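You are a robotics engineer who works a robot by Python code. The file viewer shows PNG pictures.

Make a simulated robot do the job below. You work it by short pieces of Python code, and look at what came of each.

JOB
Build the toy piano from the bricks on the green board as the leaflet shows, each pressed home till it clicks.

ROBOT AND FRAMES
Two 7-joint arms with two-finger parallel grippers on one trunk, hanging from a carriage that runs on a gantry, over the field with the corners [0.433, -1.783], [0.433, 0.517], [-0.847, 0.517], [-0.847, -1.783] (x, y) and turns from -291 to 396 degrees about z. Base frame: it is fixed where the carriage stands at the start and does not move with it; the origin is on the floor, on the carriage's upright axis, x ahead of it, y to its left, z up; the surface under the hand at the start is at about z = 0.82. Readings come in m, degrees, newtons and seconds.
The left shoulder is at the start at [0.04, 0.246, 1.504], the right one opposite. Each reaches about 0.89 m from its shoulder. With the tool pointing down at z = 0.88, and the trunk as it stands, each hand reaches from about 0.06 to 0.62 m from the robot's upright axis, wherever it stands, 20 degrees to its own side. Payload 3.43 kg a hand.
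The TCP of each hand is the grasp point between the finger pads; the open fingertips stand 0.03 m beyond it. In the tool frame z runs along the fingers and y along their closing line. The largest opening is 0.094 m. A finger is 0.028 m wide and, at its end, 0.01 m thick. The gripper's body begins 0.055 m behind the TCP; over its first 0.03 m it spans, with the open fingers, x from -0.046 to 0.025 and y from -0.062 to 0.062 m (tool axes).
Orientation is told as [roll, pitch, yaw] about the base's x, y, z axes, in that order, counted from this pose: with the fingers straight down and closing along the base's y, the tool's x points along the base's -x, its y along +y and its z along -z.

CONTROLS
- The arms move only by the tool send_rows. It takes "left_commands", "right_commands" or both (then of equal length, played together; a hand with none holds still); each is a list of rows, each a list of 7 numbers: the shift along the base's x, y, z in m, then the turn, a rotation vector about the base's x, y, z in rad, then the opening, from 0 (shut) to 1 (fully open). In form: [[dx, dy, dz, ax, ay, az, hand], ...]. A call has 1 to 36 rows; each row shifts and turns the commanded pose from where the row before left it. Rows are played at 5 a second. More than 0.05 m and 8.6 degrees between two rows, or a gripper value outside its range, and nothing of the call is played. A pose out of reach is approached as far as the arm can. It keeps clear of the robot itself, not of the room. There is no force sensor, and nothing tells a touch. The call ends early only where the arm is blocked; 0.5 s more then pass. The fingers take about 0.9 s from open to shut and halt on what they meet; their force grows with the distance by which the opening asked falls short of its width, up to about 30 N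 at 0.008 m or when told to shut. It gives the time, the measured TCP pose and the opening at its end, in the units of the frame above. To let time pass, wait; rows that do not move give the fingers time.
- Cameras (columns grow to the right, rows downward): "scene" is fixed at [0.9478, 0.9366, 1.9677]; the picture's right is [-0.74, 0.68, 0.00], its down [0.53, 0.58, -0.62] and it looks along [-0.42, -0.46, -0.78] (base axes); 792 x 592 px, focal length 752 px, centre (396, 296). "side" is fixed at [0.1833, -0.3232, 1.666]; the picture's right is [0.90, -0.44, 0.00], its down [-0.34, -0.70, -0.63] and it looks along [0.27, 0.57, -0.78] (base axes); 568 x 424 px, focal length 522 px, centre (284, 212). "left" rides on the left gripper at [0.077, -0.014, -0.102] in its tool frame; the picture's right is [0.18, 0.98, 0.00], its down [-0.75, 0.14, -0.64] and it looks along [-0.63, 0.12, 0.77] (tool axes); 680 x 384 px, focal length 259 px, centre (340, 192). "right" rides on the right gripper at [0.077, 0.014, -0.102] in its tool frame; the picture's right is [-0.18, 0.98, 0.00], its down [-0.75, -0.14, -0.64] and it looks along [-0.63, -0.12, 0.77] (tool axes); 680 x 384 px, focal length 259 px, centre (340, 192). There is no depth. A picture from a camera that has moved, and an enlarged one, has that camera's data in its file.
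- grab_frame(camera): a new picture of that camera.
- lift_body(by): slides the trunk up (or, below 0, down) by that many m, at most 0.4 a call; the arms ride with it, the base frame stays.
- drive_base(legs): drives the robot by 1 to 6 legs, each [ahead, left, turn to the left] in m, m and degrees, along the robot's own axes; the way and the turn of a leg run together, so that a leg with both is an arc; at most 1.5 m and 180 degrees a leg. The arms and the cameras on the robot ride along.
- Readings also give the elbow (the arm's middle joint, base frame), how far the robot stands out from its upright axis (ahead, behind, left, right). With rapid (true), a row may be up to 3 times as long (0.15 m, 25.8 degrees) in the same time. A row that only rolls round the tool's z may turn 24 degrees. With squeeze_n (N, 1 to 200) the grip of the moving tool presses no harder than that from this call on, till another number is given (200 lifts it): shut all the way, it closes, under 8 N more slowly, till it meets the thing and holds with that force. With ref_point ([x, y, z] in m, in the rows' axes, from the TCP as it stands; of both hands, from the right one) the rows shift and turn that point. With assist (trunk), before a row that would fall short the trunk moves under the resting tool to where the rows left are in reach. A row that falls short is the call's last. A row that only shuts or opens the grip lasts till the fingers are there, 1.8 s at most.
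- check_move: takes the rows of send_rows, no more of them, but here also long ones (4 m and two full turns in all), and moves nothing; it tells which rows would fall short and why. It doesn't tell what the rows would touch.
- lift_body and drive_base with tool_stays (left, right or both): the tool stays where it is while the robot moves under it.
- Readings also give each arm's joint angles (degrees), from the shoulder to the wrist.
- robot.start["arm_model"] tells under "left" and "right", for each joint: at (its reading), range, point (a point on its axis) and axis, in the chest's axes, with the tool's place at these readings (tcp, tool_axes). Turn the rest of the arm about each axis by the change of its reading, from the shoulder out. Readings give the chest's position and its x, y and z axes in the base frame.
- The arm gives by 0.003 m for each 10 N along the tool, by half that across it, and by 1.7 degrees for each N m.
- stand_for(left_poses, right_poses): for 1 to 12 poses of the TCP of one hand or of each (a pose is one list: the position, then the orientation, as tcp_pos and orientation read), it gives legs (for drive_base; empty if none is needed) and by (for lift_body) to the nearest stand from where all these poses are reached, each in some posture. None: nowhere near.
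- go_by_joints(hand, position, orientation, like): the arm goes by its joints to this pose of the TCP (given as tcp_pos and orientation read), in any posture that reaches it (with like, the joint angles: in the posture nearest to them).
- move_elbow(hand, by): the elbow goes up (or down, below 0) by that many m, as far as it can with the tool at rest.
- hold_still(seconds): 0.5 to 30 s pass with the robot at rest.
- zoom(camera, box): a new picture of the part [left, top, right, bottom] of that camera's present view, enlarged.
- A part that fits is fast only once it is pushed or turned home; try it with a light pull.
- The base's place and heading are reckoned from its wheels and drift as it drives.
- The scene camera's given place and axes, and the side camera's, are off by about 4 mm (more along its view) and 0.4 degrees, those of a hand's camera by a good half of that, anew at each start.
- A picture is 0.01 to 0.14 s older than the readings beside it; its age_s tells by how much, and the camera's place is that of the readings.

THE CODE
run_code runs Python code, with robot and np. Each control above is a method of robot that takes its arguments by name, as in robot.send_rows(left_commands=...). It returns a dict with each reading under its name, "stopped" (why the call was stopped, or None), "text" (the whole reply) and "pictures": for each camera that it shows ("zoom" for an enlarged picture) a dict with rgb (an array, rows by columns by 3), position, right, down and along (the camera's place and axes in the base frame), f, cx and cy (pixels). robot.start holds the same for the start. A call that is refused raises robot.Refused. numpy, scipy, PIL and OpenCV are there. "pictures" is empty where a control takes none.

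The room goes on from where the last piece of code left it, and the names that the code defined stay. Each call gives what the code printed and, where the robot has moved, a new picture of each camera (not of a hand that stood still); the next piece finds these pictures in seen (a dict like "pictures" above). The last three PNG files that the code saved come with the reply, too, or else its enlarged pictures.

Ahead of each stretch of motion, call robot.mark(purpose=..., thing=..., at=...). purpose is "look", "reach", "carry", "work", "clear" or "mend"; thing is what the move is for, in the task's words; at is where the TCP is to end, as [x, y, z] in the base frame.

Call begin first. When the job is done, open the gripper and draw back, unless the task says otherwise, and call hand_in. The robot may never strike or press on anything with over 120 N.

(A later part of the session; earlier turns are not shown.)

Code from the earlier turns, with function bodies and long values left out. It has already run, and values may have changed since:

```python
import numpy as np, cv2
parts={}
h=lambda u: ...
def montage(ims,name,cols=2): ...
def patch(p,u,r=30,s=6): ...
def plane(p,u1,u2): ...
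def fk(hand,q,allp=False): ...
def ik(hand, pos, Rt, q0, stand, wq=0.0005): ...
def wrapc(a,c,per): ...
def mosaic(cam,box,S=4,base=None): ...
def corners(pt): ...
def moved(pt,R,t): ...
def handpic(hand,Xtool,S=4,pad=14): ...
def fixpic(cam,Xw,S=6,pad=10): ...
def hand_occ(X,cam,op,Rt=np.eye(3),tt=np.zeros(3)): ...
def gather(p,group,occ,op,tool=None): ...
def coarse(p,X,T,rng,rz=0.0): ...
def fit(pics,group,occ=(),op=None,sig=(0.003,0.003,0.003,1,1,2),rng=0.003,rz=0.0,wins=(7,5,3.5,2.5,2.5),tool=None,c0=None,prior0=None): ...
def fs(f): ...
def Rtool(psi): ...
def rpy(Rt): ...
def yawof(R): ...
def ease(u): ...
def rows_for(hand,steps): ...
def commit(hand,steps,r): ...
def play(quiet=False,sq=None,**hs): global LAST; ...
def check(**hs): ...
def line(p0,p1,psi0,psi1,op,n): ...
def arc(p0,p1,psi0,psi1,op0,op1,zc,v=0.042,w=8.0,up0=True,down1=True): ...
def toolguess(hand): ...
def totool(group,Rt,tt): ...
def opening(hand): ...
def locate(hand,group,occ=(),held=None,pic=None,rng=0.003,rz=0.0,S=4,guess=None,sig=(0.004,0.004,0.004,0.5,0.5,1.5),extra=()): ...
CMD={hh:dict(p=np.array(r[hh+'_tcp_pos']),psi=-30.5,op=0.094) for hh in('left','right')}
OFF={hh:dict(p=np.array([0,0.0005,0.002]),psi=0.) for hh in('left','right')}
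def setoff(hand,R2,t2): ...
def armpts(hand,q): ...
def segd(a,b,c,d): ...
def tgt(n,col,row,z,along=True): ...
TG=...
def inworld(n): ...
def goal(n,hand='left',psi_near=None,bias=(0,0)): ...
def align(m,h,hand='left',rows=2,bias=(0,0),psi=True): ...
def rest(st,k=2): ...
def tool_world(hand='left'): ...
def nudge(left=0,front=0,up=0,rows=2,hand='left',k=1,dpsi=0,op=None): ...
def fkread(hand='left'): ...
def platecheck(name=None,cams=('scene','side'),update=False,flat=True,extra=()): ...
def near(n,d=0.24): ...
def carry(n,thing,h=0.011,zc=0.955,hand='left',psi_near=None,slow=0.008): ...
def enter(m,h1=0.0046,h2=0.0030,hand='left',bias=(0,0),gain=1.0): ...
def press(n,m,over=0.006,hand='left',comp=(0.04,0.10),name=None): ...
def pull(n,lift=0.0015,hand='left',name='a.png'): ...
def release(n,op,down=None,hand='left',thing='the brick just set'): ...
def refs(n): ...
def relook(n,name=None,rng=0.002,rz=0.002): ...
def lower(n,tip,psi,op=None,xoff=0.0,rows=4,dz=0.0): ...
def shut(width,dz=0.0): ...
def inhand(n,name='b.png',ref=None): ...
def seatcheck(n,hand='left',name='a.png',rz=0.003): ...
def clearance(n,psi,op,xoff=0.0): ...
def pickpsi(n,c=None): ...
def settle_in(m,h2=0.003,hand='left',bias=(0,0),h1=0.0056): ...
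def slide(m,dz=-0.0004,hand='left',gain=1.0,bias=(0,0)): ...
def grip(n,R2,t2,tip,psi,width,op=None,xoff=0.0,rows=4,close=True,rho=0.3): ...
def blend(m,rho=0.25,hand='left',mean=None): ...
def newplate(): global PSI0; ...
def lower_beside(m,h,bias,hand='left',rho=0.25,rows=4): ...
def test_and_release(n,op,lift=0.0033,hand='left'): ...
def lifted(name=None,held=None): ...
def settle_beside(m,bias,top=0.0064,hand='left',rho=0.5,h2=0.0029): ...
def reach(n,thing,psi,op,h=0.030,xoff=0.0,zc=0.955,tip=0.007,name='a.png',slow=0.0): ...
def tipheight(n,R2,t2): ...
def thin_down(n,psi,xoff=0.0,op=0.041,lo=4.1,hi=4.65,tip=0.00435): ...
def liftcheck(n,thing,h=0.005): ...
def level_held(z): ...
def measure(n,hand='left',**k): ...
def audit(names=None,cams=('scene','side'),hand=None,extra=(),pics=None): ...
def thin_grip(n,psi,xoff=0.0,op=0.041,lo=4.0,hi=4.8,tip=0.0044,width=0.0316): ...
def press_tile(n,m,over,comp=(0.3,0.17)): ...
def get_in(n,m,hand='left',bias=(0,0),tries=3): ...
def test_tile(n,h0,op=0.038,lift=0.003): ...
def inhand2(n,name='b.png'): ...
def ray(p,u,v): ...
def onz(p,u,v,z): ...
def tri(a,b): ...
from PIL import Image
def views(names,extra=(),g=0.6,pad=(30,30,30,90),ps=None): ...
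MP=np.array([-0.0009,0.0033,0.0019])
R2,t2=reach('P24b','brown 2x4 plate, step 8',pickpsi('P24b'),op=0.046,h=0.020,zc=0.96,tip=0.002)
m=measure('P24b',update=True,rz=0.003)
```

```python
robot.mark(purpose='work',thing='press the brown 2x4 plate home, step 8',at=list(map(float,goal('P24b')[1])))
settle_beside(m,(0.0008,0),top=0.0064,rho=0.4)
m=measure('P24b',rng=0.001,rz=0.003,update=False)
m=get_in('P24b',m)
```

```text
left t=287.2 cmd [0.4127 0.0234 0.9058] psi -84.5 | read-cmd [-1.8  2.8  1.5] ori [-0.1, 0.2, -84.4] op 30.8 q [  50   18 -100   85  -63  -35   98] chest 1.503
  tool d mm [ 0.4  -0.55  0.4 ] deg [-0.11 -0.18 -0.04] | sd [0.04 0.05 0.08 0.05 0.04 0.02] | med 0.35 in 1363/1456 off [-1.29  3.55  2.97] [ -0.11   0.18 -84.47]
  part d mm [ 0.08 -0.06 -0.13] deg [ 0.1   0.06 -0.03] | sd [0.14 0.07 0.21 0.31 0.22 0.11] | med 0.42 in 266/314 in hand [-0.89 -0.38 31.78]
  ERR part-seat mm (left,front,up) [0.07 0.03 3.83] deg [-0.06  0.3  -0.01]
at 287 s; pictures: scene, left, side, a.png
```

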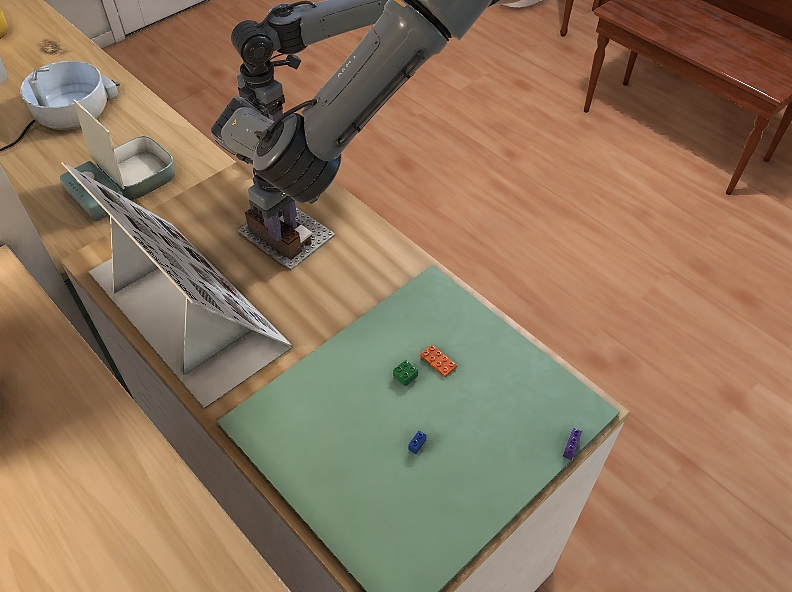

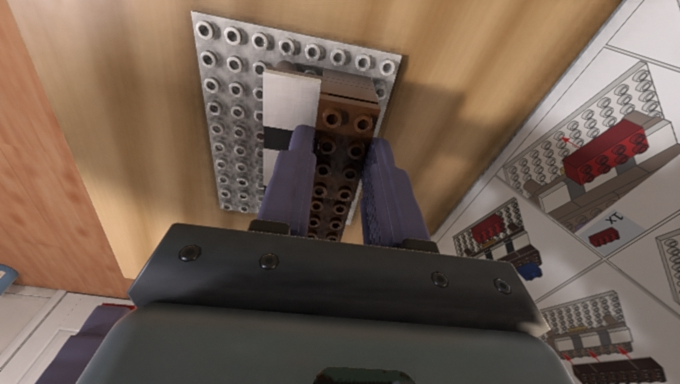

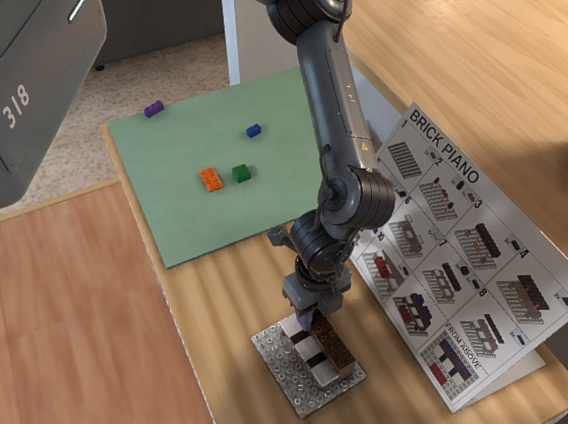

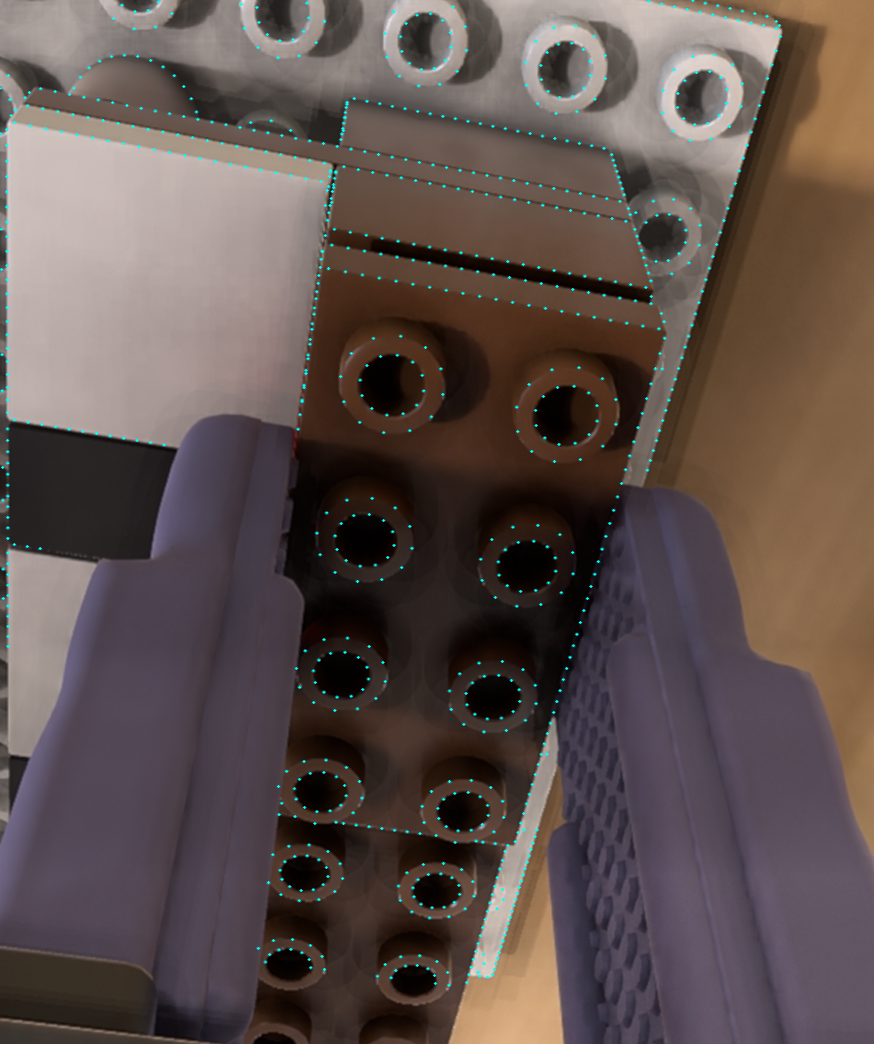

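```python
m=press('P24b',m,over=0.0115,comp=(0.15,0.17),name='a.png')
ps,grp=audit(['B22a','B24b','B22b','P24a','P24b'],extra=['P24b'])
views(('P24a','P24b','P44b','P44a'),ps=ps)
```

```text
left t=288.7 cmd [0.4106 0.025  0.8905] psi -84.5 | read-cmd [-0.2  0.  12.5] ori [-0.2, -0.1, -84.4] op 30.8 q [  49   18 -100   84  -62  -35   96] chest 1.503
  tool d mm [-0.07  0.03  0.06] deg [-0.25 -0.01 -0.07] | sd [0.04 0.05 0.09 0.05 0.05 0.02] | med 0.35 in 1284/1386 off [ 0.92  2.1  14.53] [ -0.25   0.01 -84.54]
  part d mm [-0.03 -0.03 -0.02] deg [ 0.06 -0.01 -0.01] | sd [0.17 0.07 0.25 0.31 0.23 0.11] | med 0.35 in 242/289 in hand [-1.   -0.36 31.9 ]
  ERR part-seat mm (left,front,up) [-0.08 -0.02 -0.05] deg [-0.3   0.38 -0.1 ]
  base d mm [-0.27 -0.22 -0.08] deg [-0.01  0.04  0.11] | sd [0.03 0.04 0.05 0.06 0.06 0.02] | med 0.18 in 2368/2445
  B22a  d mm [-0.01 -0.01 -0.56] deg [ 0.09 -0.14  0.01] | sd [0.18 0.18 1.07 0.77 0.76 0.19] | med 0.24 in 40/44
   B24b not seen
  B22b  d mm [-0.02  0.01  0.02] deg [0.08 0.09 0.01] | sd [0.17 0.19 0.43 0.92 0.84 0.19] | med 0.33 in 46/58
  P24a  d mm [ 0.05  0.01 -0.1 ] deg [-0.02  0.22 -0.04] | sd [0.13 0.16 0.43 0.34 0.49 0.14] | med 0.23 in 363/378
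  P24b  d mm [ 0.08 -0.04  0.13] deg [ 0.19  0.13 -0.01] | sd [0.1  0.15 0.14 0.39 0.56 0.15] | med 0.34 in 242/265
at 289 s; pictures: scene, left, side, a.png, v0.png, v1.png
```

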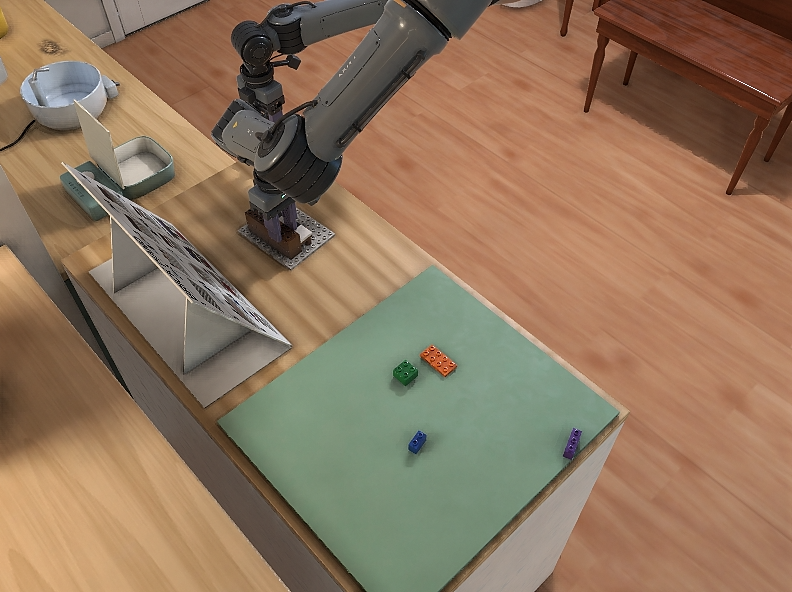

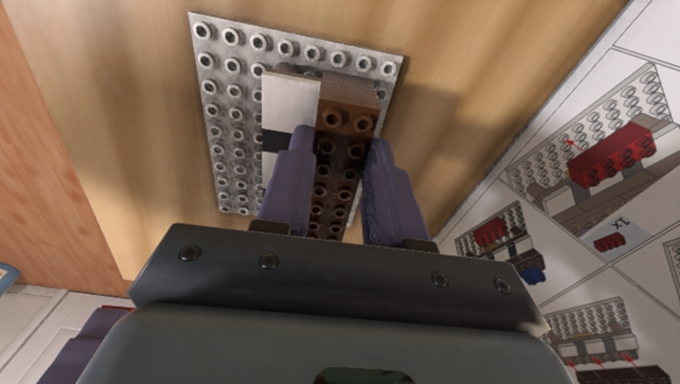

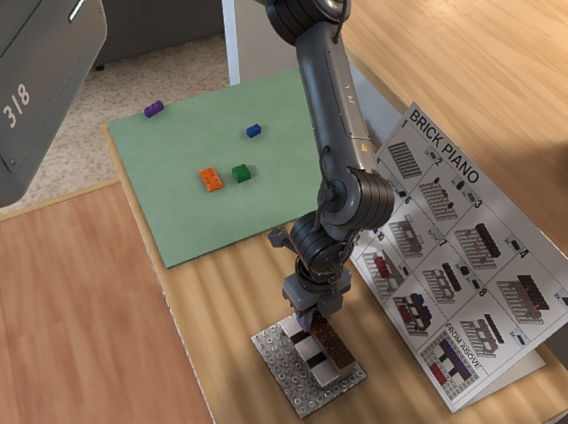

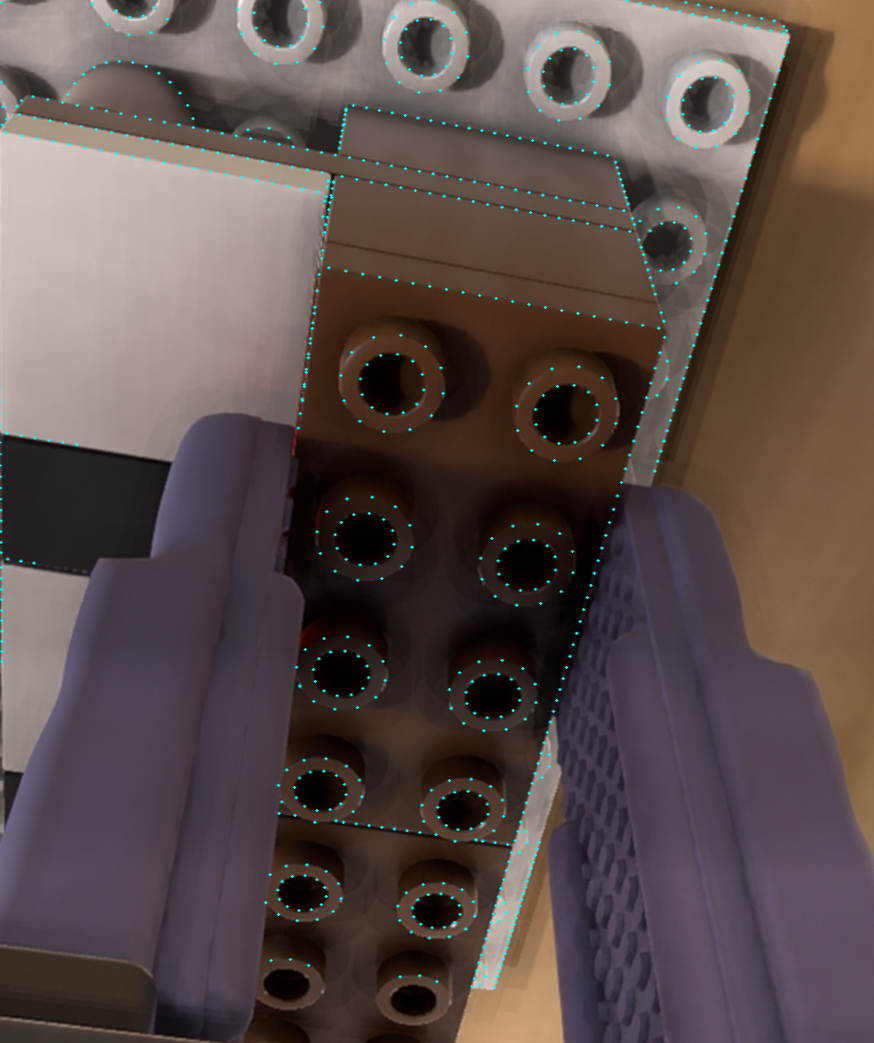

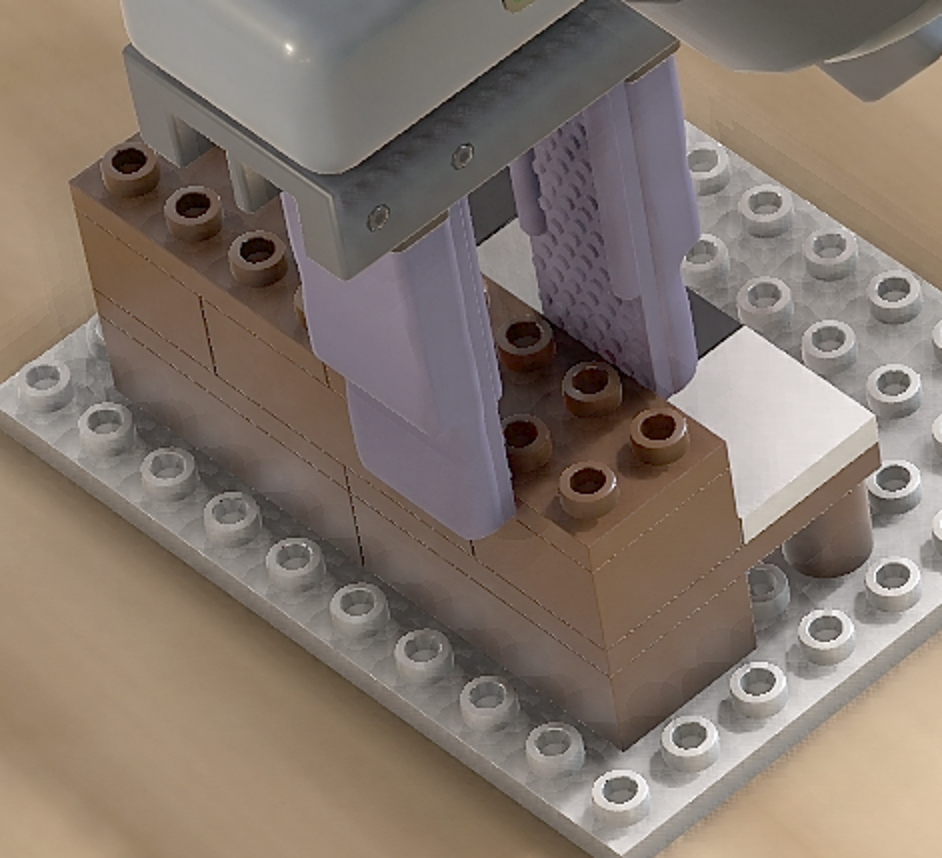

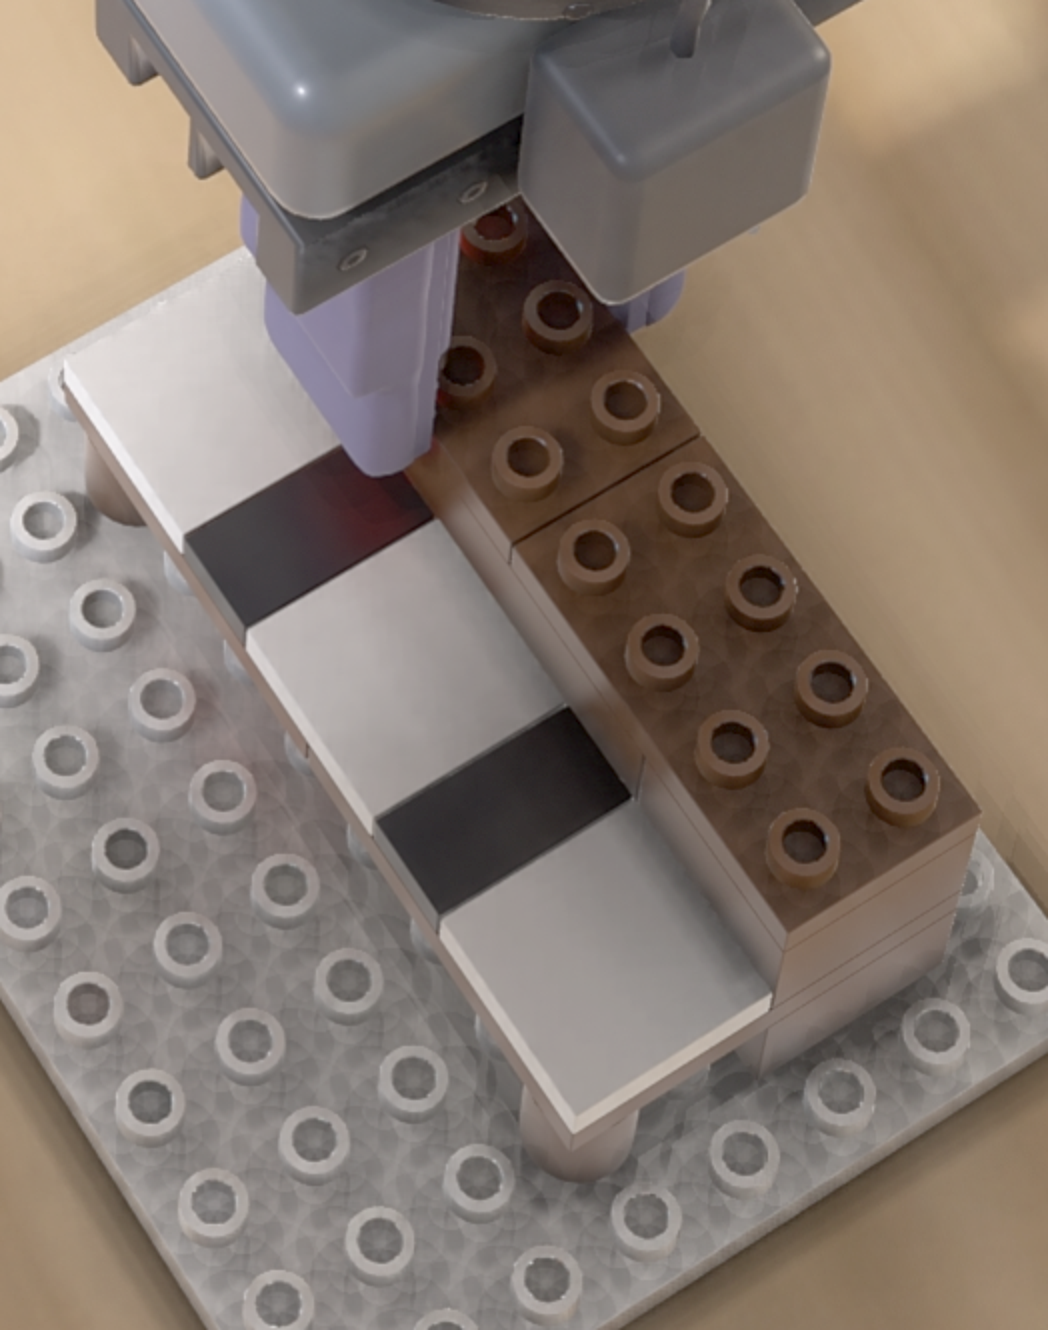

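```python
f,ps=platecheck(update=True);newplate()
test_and_release('P24b',op=0.039,lift=0.0027)
print(pickpsi('Pu'),parts['Pu']['t'],clearance('Pu',pickpsi('Pu'),0.03),parts['Pu']['nx'],parts['Pu']['ny'],TG['Pu']['nx'],TG['Pu']['ny'])
```

```text
plate d mm [-0.24 -0.22 -0.01] deg [-0.    0.    0.11] | sd [0.02 0.02 0.02 0.01 0.01 0.02] | med 0.25 in 3647/4025
left t=289.7 cmd [0.4127 0.0234 0.9047] psi -84.5 | read-cmd [0.6 2.5 0.7] ori [0.0, 0.3, -84.3] op 30.8 q [ 50  18 -99  84 -63 -36  97] chest 1.503
  tool d mm [0.08 0.37 0.03] deg [-0.25 -0.01  0.12] | sd [0.04 0.05 0.09 0.05 0.05 0.02] | med 0.34 in 1315/1386 off [-1.52  3.44  0.3 ] [ -0.25   0.01 -84.42]
  part d mm [-0.04 -0.02 -0.01] deg [ 0.09 -0.02  0.  ] | sd [0.15 0.07 0.22 0.31 0.21 0.11] | med 0.33 in 249/288 in hand [-1.01 -0.35 31.9 ]
  ERR part-seat mm (left,front,up) [-0.11 -0.02 -0.08] deg [-0.32  0.41 -0.11]
  plate lifted by about 2.7 mm reading says [0.6 2.5 3.4]
  plate d mm [1.75 0.49 1.44] deg [ 0.26 -0.11  0.09] | sd [0.03 0.03 0.04 0.04 0.05 0.02] | med 0.24 in 3610/4032
  PULL: base rose 1.66 mm there; part over seat -0.08
-158.5022478129755 [0.3376 0.7067 0.8309] {} 3 1 3 1
at 291 s; pictures: scene, left, side, 2554_zoom.png, 2555_zoom.png, 2556_zoom.png
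```

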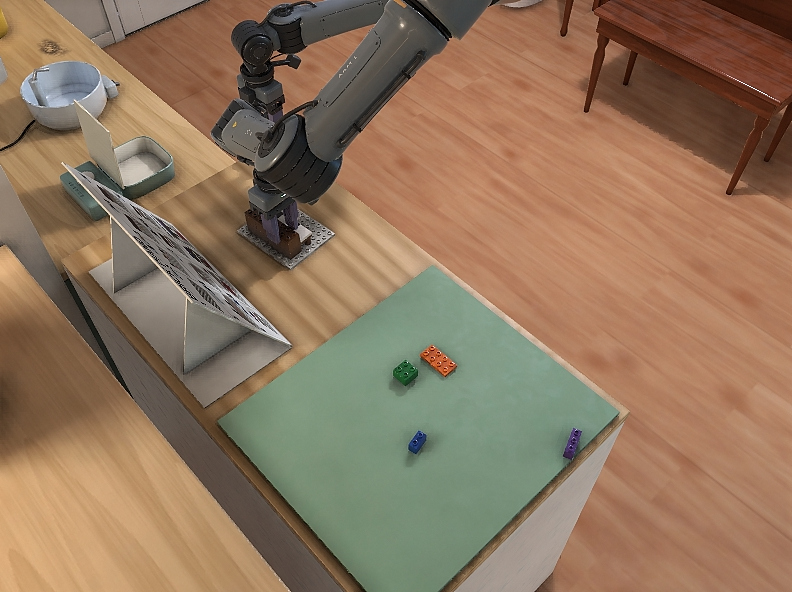

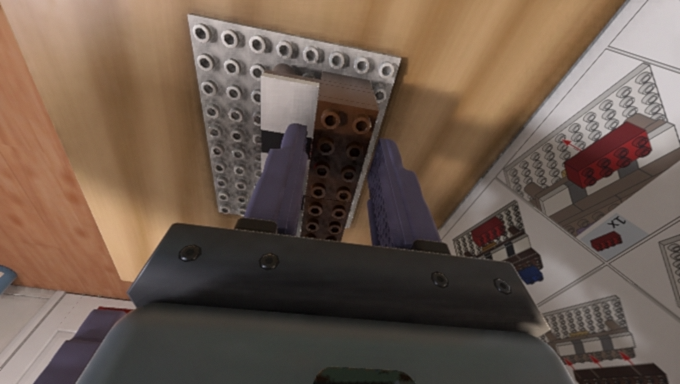

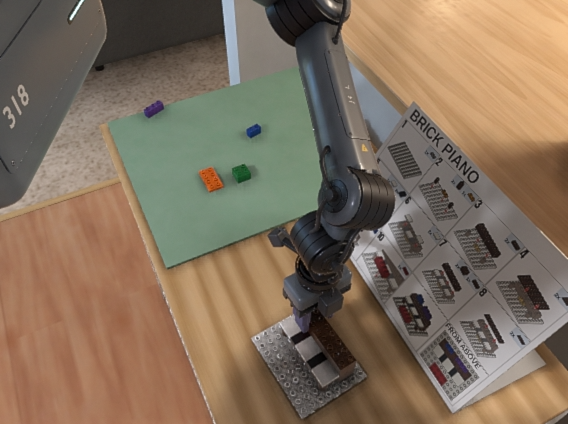

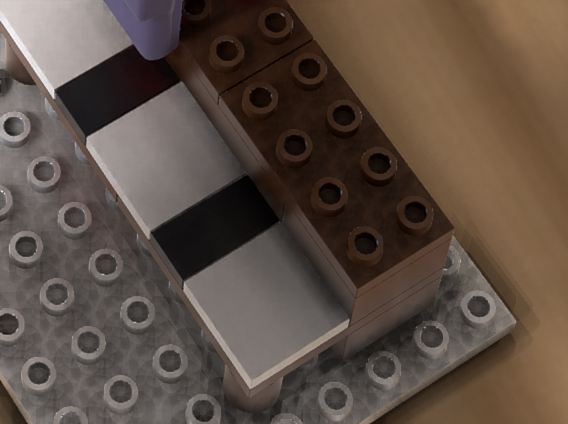

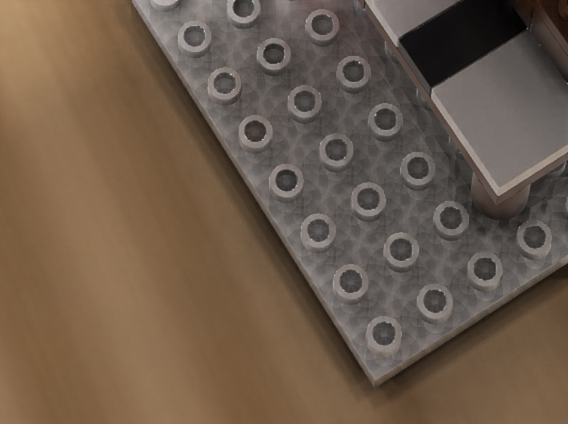

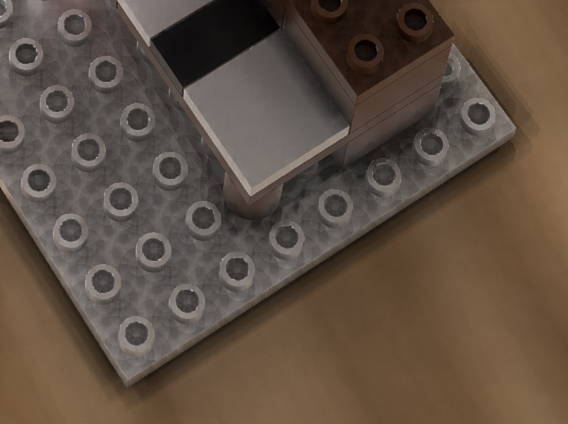

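```python
st=arc(CMD['left']['p'],parts['Pu']['t']+[0,0,0.058],CMD['left']['psi'],pickpsi('Pu'),CMD['left']['op'],0.032,0.965)
print([(round(s[0][2],3),round(s[2],4)) for s in st[:4]])
assert st[0][2]>0.0375
R2,t2=reach('Pu','purple 1x3 brick, step 9',pickpsi('Pu'),op=0.032,h=0.028,zc=0.965,tip=0.008)
import cv2
def rectified(box,name):
    z=robot.zoom(camera='side',box=box)['pictures']['zoom']['rgb'];return z
a=rectified([410,325,500,400],'');b=rectified([325,190,405,260],'');c=rectified([355,240,445,345],'')
Image.fromarray(a).resize((a.shape[1]*2,a.shape[0]*2),Image.BICUBIC).save('v0.png')
Image.fromarray(np.hstack([cv2.resize(b,(int(b.shape[1]*640/b.shape[0]),640)),cv2.resize(c,(int(c.shape[1]*640/c.shape[0]),640))])).save('v1.png')
```

```text
[(np.float64(0.919), 0.039), (np.float64(0.95), 0.039), (np.float64(0.965), np.float64(0.0384)), (np.float64(0.965), np.float64(0.0376))]
left t=295.5 cmd [0.3382 0.7043 0.8868] psi -158.4 | read-cmd [-2.3  2.8  0.9] ori [0.1, 0.0, -157.9] op 32.7 q [   5   79 -120   80   25   -2  -32] chest 1.504
  plate d mm [ 0.43 -0.74  0.  ] deg [0.   0.   0.15] | sd [0.02 0.02 0.02 0.01 0.01 0.02] | med 0.24 in 5132/5513
  tool d mm [-0.14  2.11 -0.58] deg [0.27 0.02 0.54] | sd [0.2  0.09 0.4  0.23 0.29 0.14] | med 0.34 in 199/223 [-1.31  4.54  1.51] [   0.27   -0.02 -157.97]
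  part in tool [-0.13  1.98 57.42] yaw -0.54
at 295 s; pictures: scene, left, side, a.png, v0.png, v1.png
```

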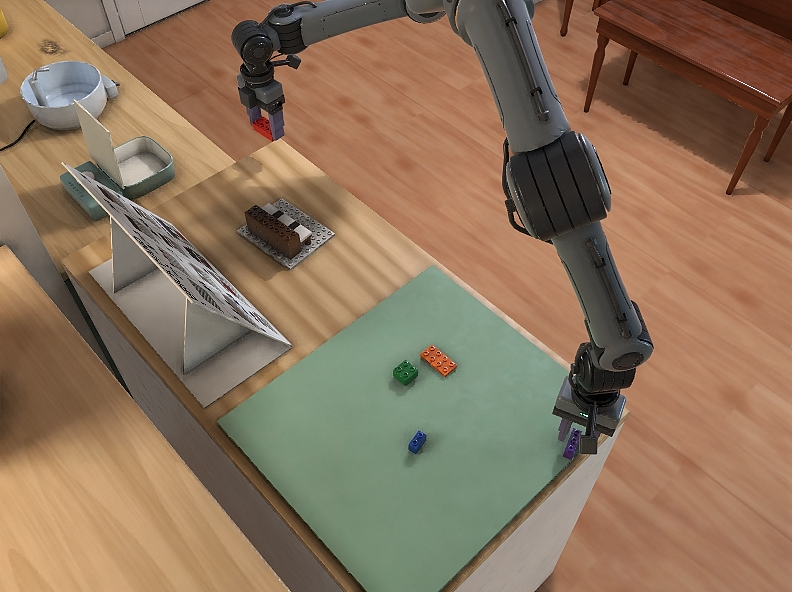

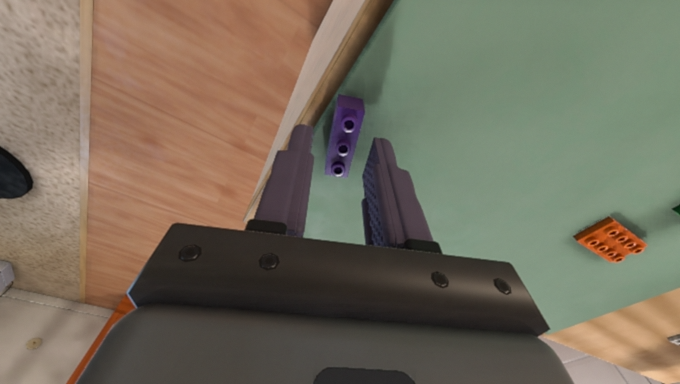

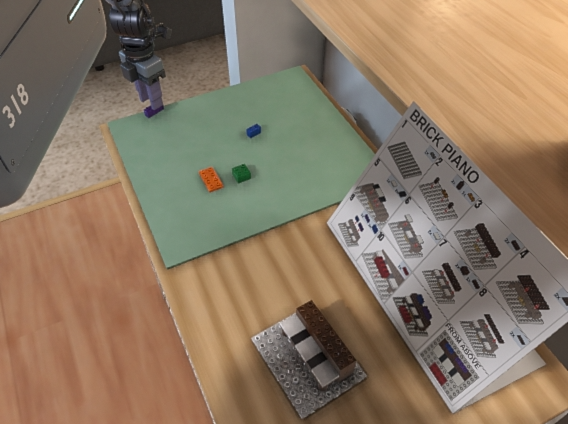

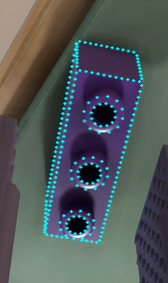

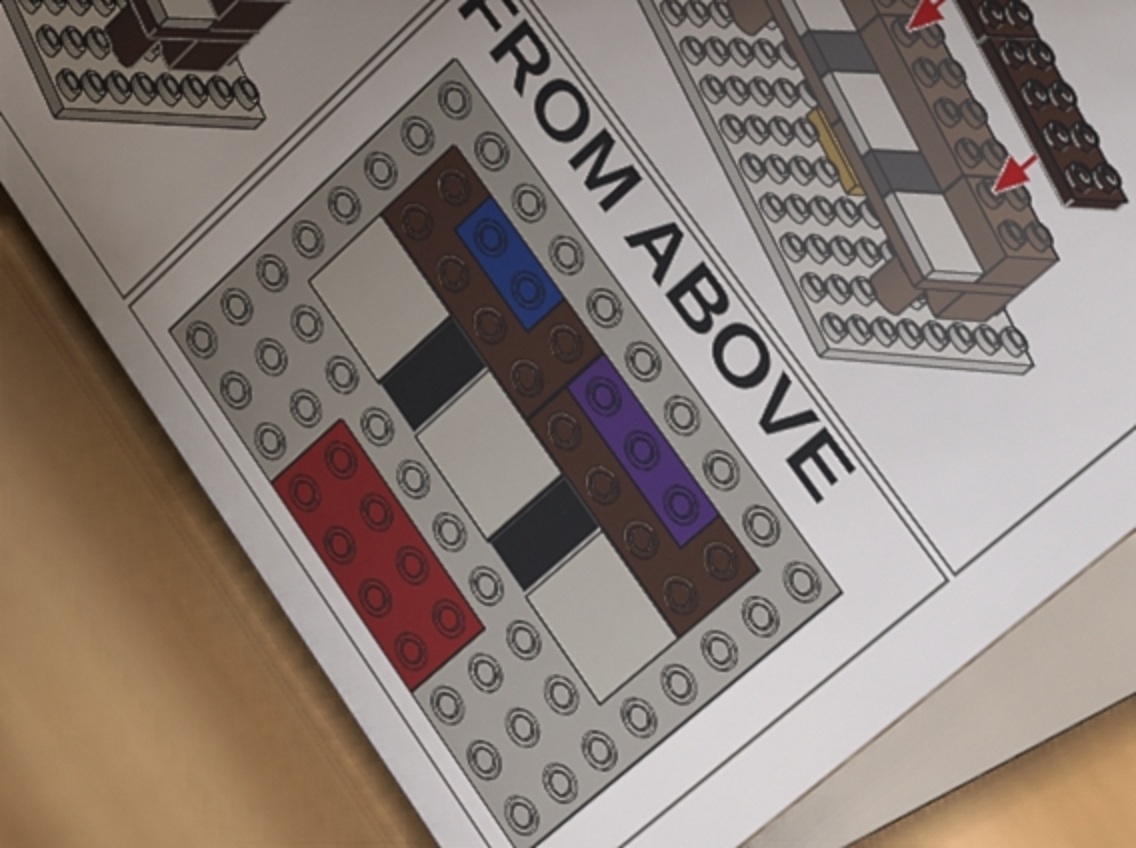

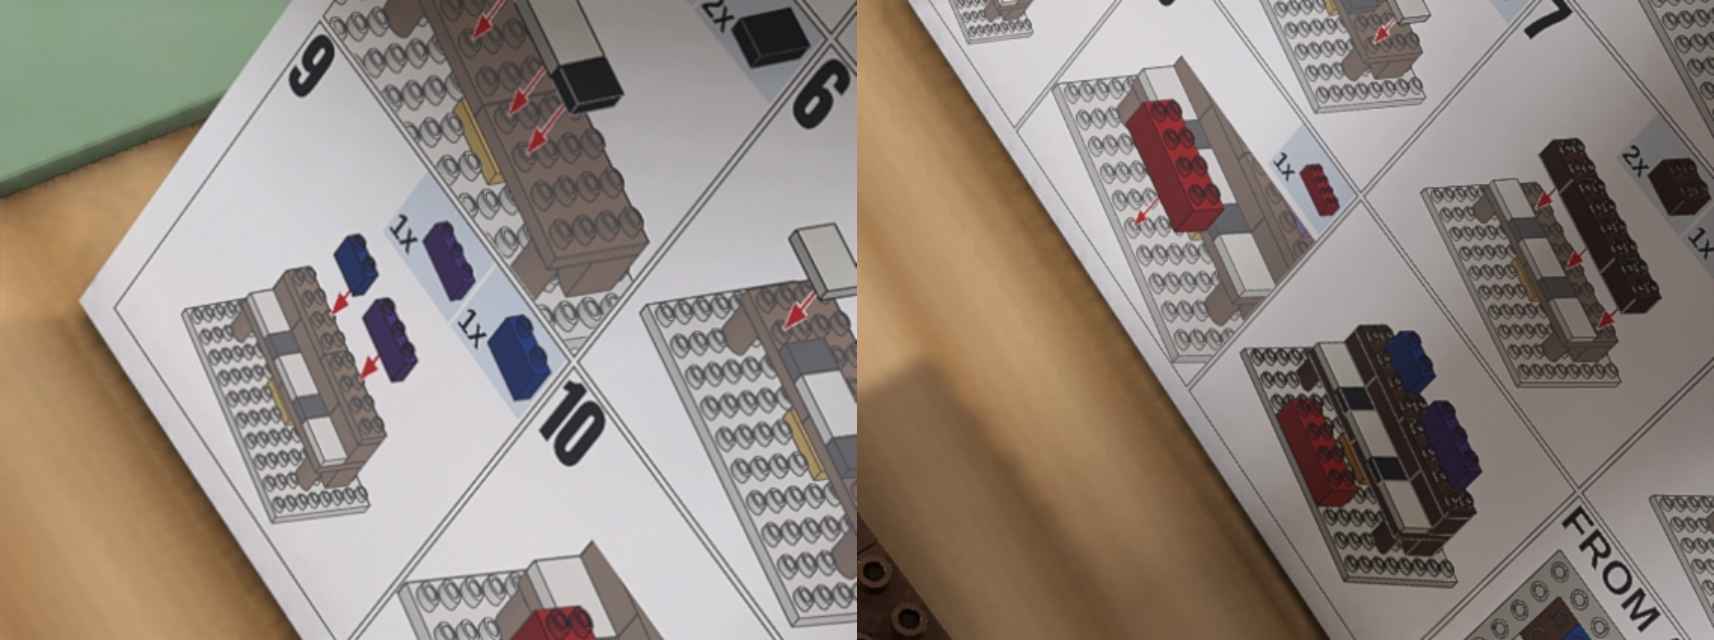

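```python
grip('Pu',R2,t2,0.0082,pickpsi('Pu'),0.0156,op=0.029,rho=0.5)
pic=inhand2('Pu')
```

```text
left t=297.2 cmd [0.3386 0.7032 0.8673] psi -158.6 | read-cmd [0.3 3.6 1. ] ori [0.1, 0.1, -158.4] op 14.4 q [   4   76 -120   76   25   -1  -31] chest 1.504
  tool d mm [-1.45 -0.3  -0.35] deg [ 0.07  0.13 -0.03] | sd [0.23 0.12 0.41 0.32 0.29 0.3 ] | med 0.30 in 91/113 [0.55 3.78 1.45] [   0.07   -0.13 -158.53]
  part d mm [ 0.01 -0.02  0.02] deg [0.05 0.07 0.02] | sd [0.23 0.16 0.39 0.38 0.33 0.31] | med 0.35 in 91/113
  in hand [-1.42 -0.32 37.87] [   0.12   -0.2  -179.99]
at 297 s; pictures: scene, left, side, b.png
```

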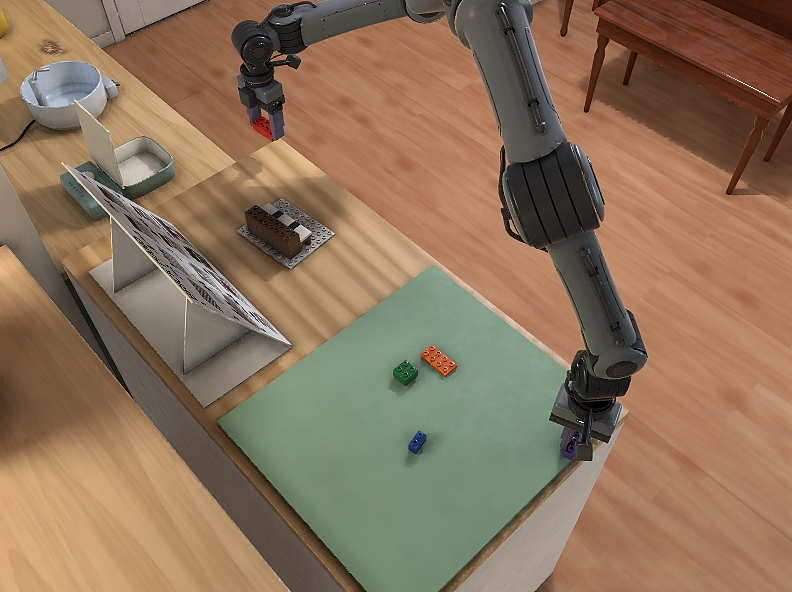

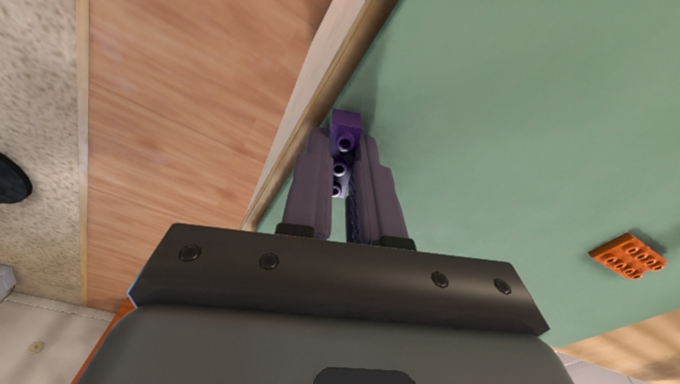

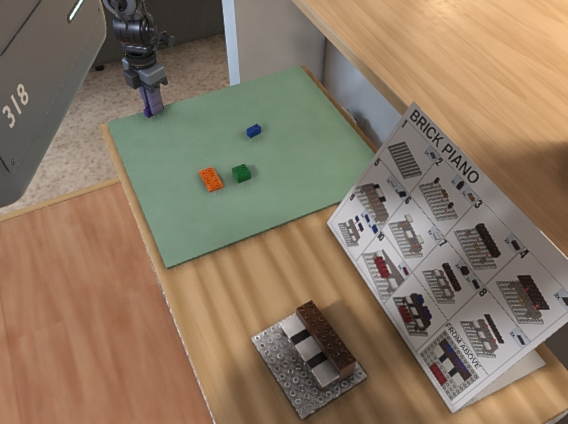

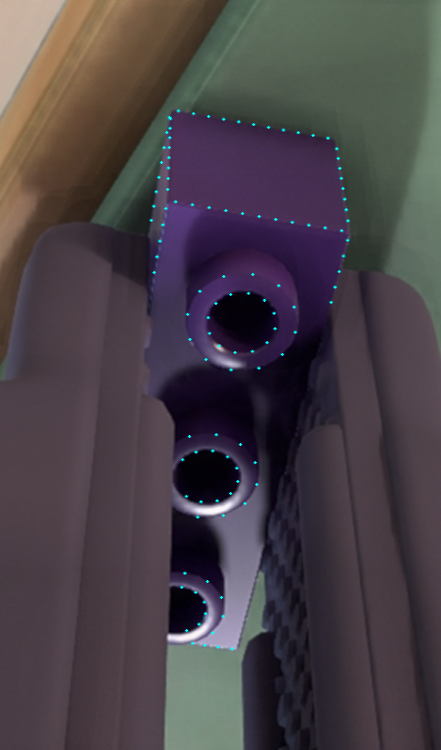

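```python
MP=np.array([-0.0010,0.0035,0.0019])
OFFP=dict(p=MP.copy(),psi=-0.1)
carry('Pu','purple 1x3 brick, step 9',h=0.010,zc=0.98)
m=measure('Pu',update=True,rz=0.003)
```

```text
left t=302.9 cmd [ 0.4261 -0.0316  0.9255] psi -84.0 | read-cmd [ 0.5  2.8 -1.1] ori [0.1, 0.2, -83.9] op 14.4 q [  55   10 -100   76  -65  -30   99] chest 1.504
  fk-cmd [-0.1  3.3 -1.8]
  tool d mm [-0.14 -1.28 -1.34] deg [ 0.07 -0.12  0.18] | sd [0.04 0.05 0.1  0.04 0.05 0.03] | med 0.37 in 1024/1115 off [0.23 3.72 0.56] [  0.07   0.12 -83.88]
  part d mm [-0.06 -0.07  0.01] deg [ 0.13 -0.03 -0.15] | sd [0.18 0.13 0.27 0.31 0.28 0.26] | med 0.39 in 86/113 in hand [-1.48 -0.39 37.88]
  ERR part-seat mm (left,front,up) [ 0.11 -1.23  8.64] deg [0.28 0.2  0.33]
at 303 s; pictures: scene, left, side, a.png
```

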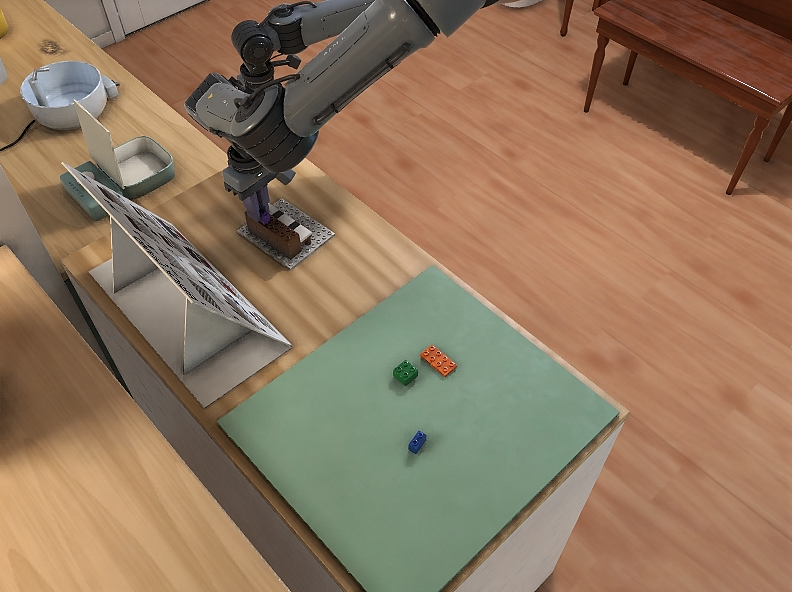

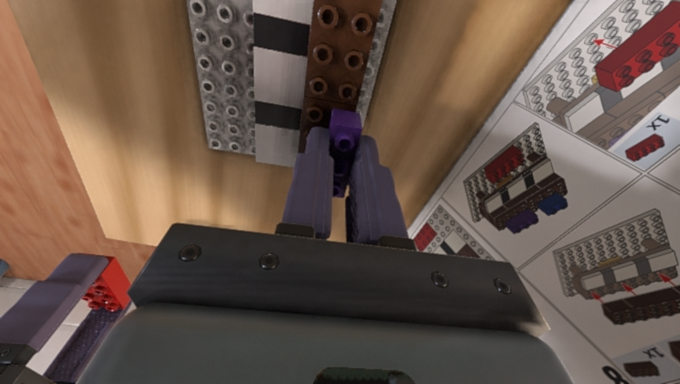

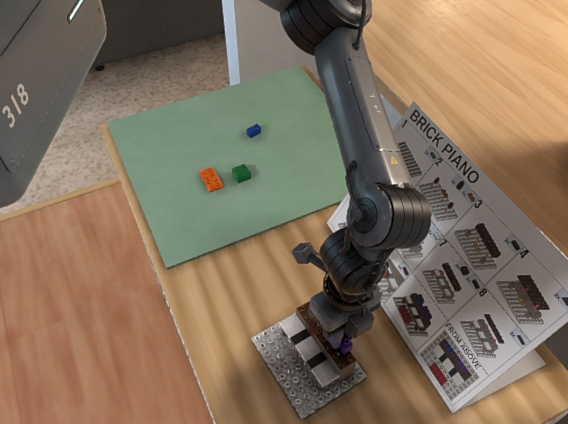

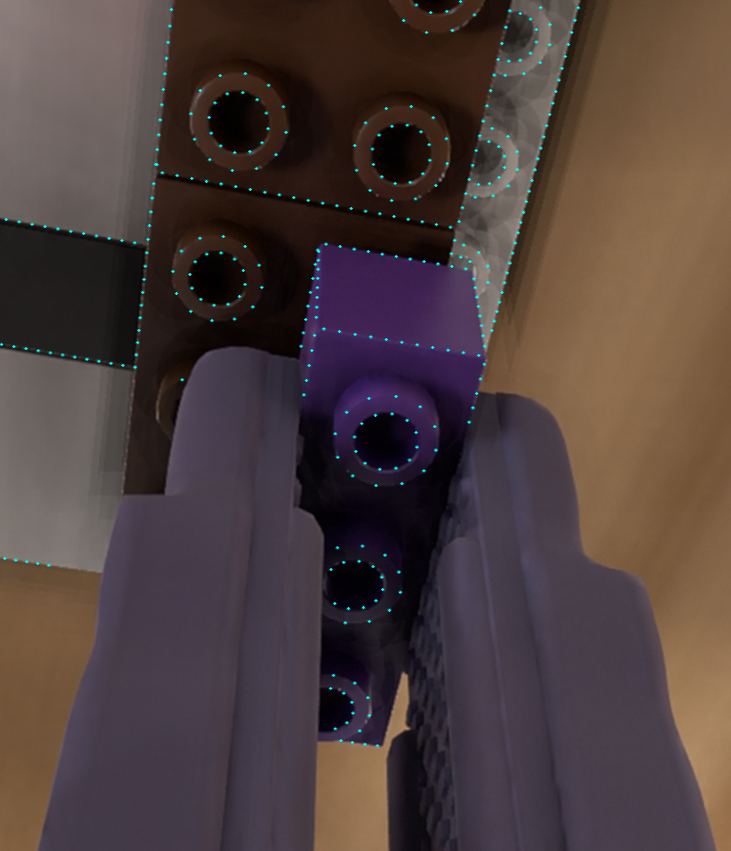

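```python
robot.mark(purpose='work',thing='press the purple 1x3 brick home, step 9',at=list(map(float,goal('Pu')[1])))
m=get_in('Pu',m)
```

```text
left t=304.2 cmd [ 0.4255 -0.0318  0.9192] psi -84.3 | read-cmd [-1.   1.8  0.5] ori [0.1, 0.1, -83.9] op 14.4 q [  54   10 -100   75  -64  -30   99] chest 1.504
  tool d mm [ 0.5  -0.22  1.82] deg [ 0.06 -0.03  0.3 ] | sd [0.04 0.04 0.1  0.04 0.05 0.03] | med 0.38 in 1016/1114 off [0.47 3.22 2.38] [  0.06   0.03 -83.92]
  part d mm [-0.01  0.    0.02] deg [ 0.05  0.04 -0.04] | sd [0.18 0.13 0.27 0.31 0.29 0.26] | med 0.39 in 83/113 in hand [-1.49 -0.39 37.89]
  ERR part-seat mm (left,front,up) [-0.54 -0.82  4.13] deg [0.23 0.26 0.34]
left t=305.1 cmd [ 0.4246 -0.0313  0.9187] psi -84.6 | read-cmd [-1.   2.4 -0.1] ori [0.2, 0.2, -84.4] op 14.4 q [  54   10 -101   75  -64  -30   98] chest 1.504
  tool d mm [-0.15  0.08 -0.29] deg [ 0.13 -0.08  0.01] | sd [0.04 0.04 0.1  0.04 0.05 0.03] | med 0.38 in 1010/1114 off [0.32 3.32 2.09] [  0.13   0.08 -84.25]
  part d mm [-0.02 -0.    0.02] deg [ 0.09  0.01 -0.04] | sd [0.18 0.13 0.27 0.31 0.28 0.27] | med 0.37 in 83/113 in hand [-1.5 -0.4 37.9]
  ERR part-seat mm (left,front,up) [0.13 0.11 3.34] deg [0.24 0.23 0.  ]
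at 305 s; pictures: scene, left, side, a.png
```

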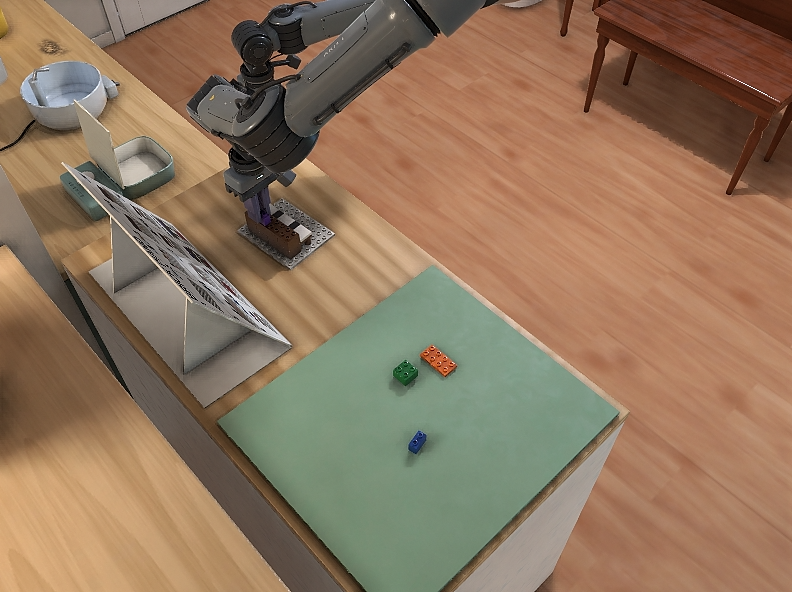

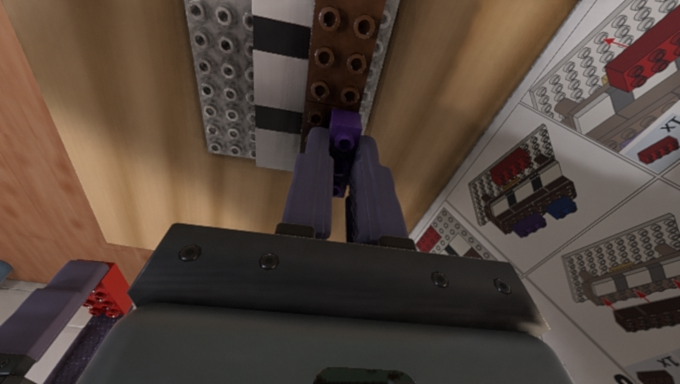

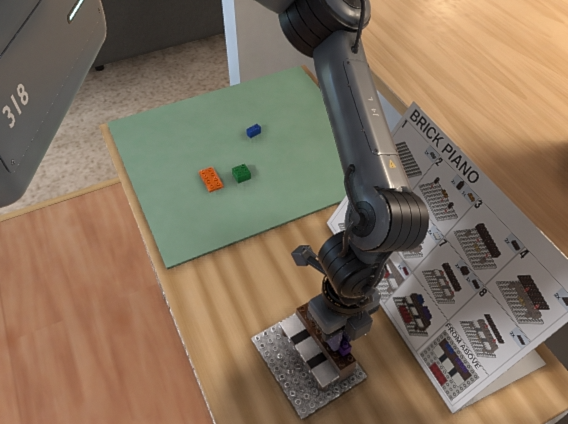

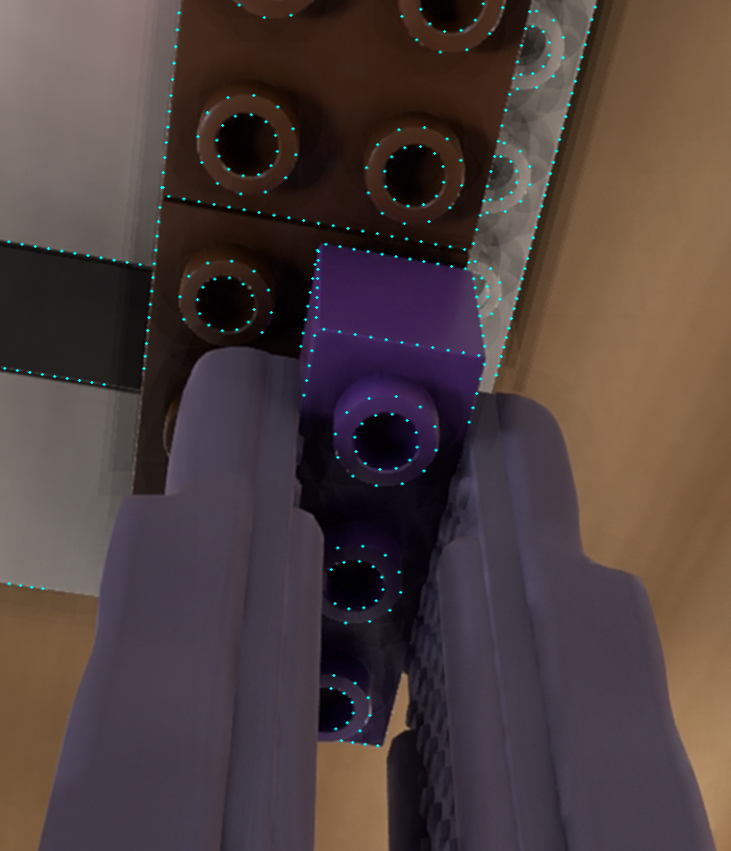

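```python
m=press('Pu',m,over=0.008,comp=(0.17,0.17),name='a.png')
ps,grp=audit(['P24a','P24b','Pu'],extra=['Pu'])
views(('Pu','P24b','P44b','P44a'),ps=ps)
```

```text
left t=306.2 cmd [ 0.4231 -0.0301  0.9074] psi -84.6 | read-cmd [1.  0.7 9.4] ori [0.1, 0.0, -84.5] op 14.4 q [  54   10 -101   75  -63  -30   98] chest 1.504
  tool d mm [-0.05 -0.07 -0.13] deg [0.02 0.07 0.03] | sd [0.04 0.04 0.1  0.04 0.04 0.03] | med 0.37 in 989/1100 off [1.86 2.2  9.96] [  0.02  -0.07 -84.22]
  part d mm [ 0.02 -0.01 -0.05] deg [ 0.04 -0.02 -0.  ] | sd [0.19 0.12 0.32 0.3  0.27 0.21] | med 0.39 in 90/113 in hand [-1.46 -0.41 37.82]
  ERR part-seat mm (left,front,up) [ 0.16  0.13 -0.05] deg [ 0.06  0.27 -0.  ]
  base d mm [-0.24 -0.26 -0.08] deg [ 0.    0.04 -0.13] | sd [0.03 0.03 0.04 0.04 0.05 0.02] | med 0.18 in 2630/2725
  P24a  d mm [-0.01  0.04  0.08] deg [0.16 0.19 0.02] | sd [0.12 0.16 0.25 0.5  0.67 0.18] | med 0.39 in 160/179
  P24b  d mm [ 0.02 -0.01  0.14] deg [-0.04 -0.09 -0.01] | sd [0.12 0.18 0.23 0.26 0.42 0.15] | med 0.14 in 350/384
  Pu    d mm [0.   0.02 0.09] deg [ 0.15 -0.03 -0.05] | sd [0.16 0.18 0.53 0.79 0.68 0.19] | med 0.37 in 75/90
at 306 s; pictures: scene, left, side, a.png, v0.png, v1.png
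```

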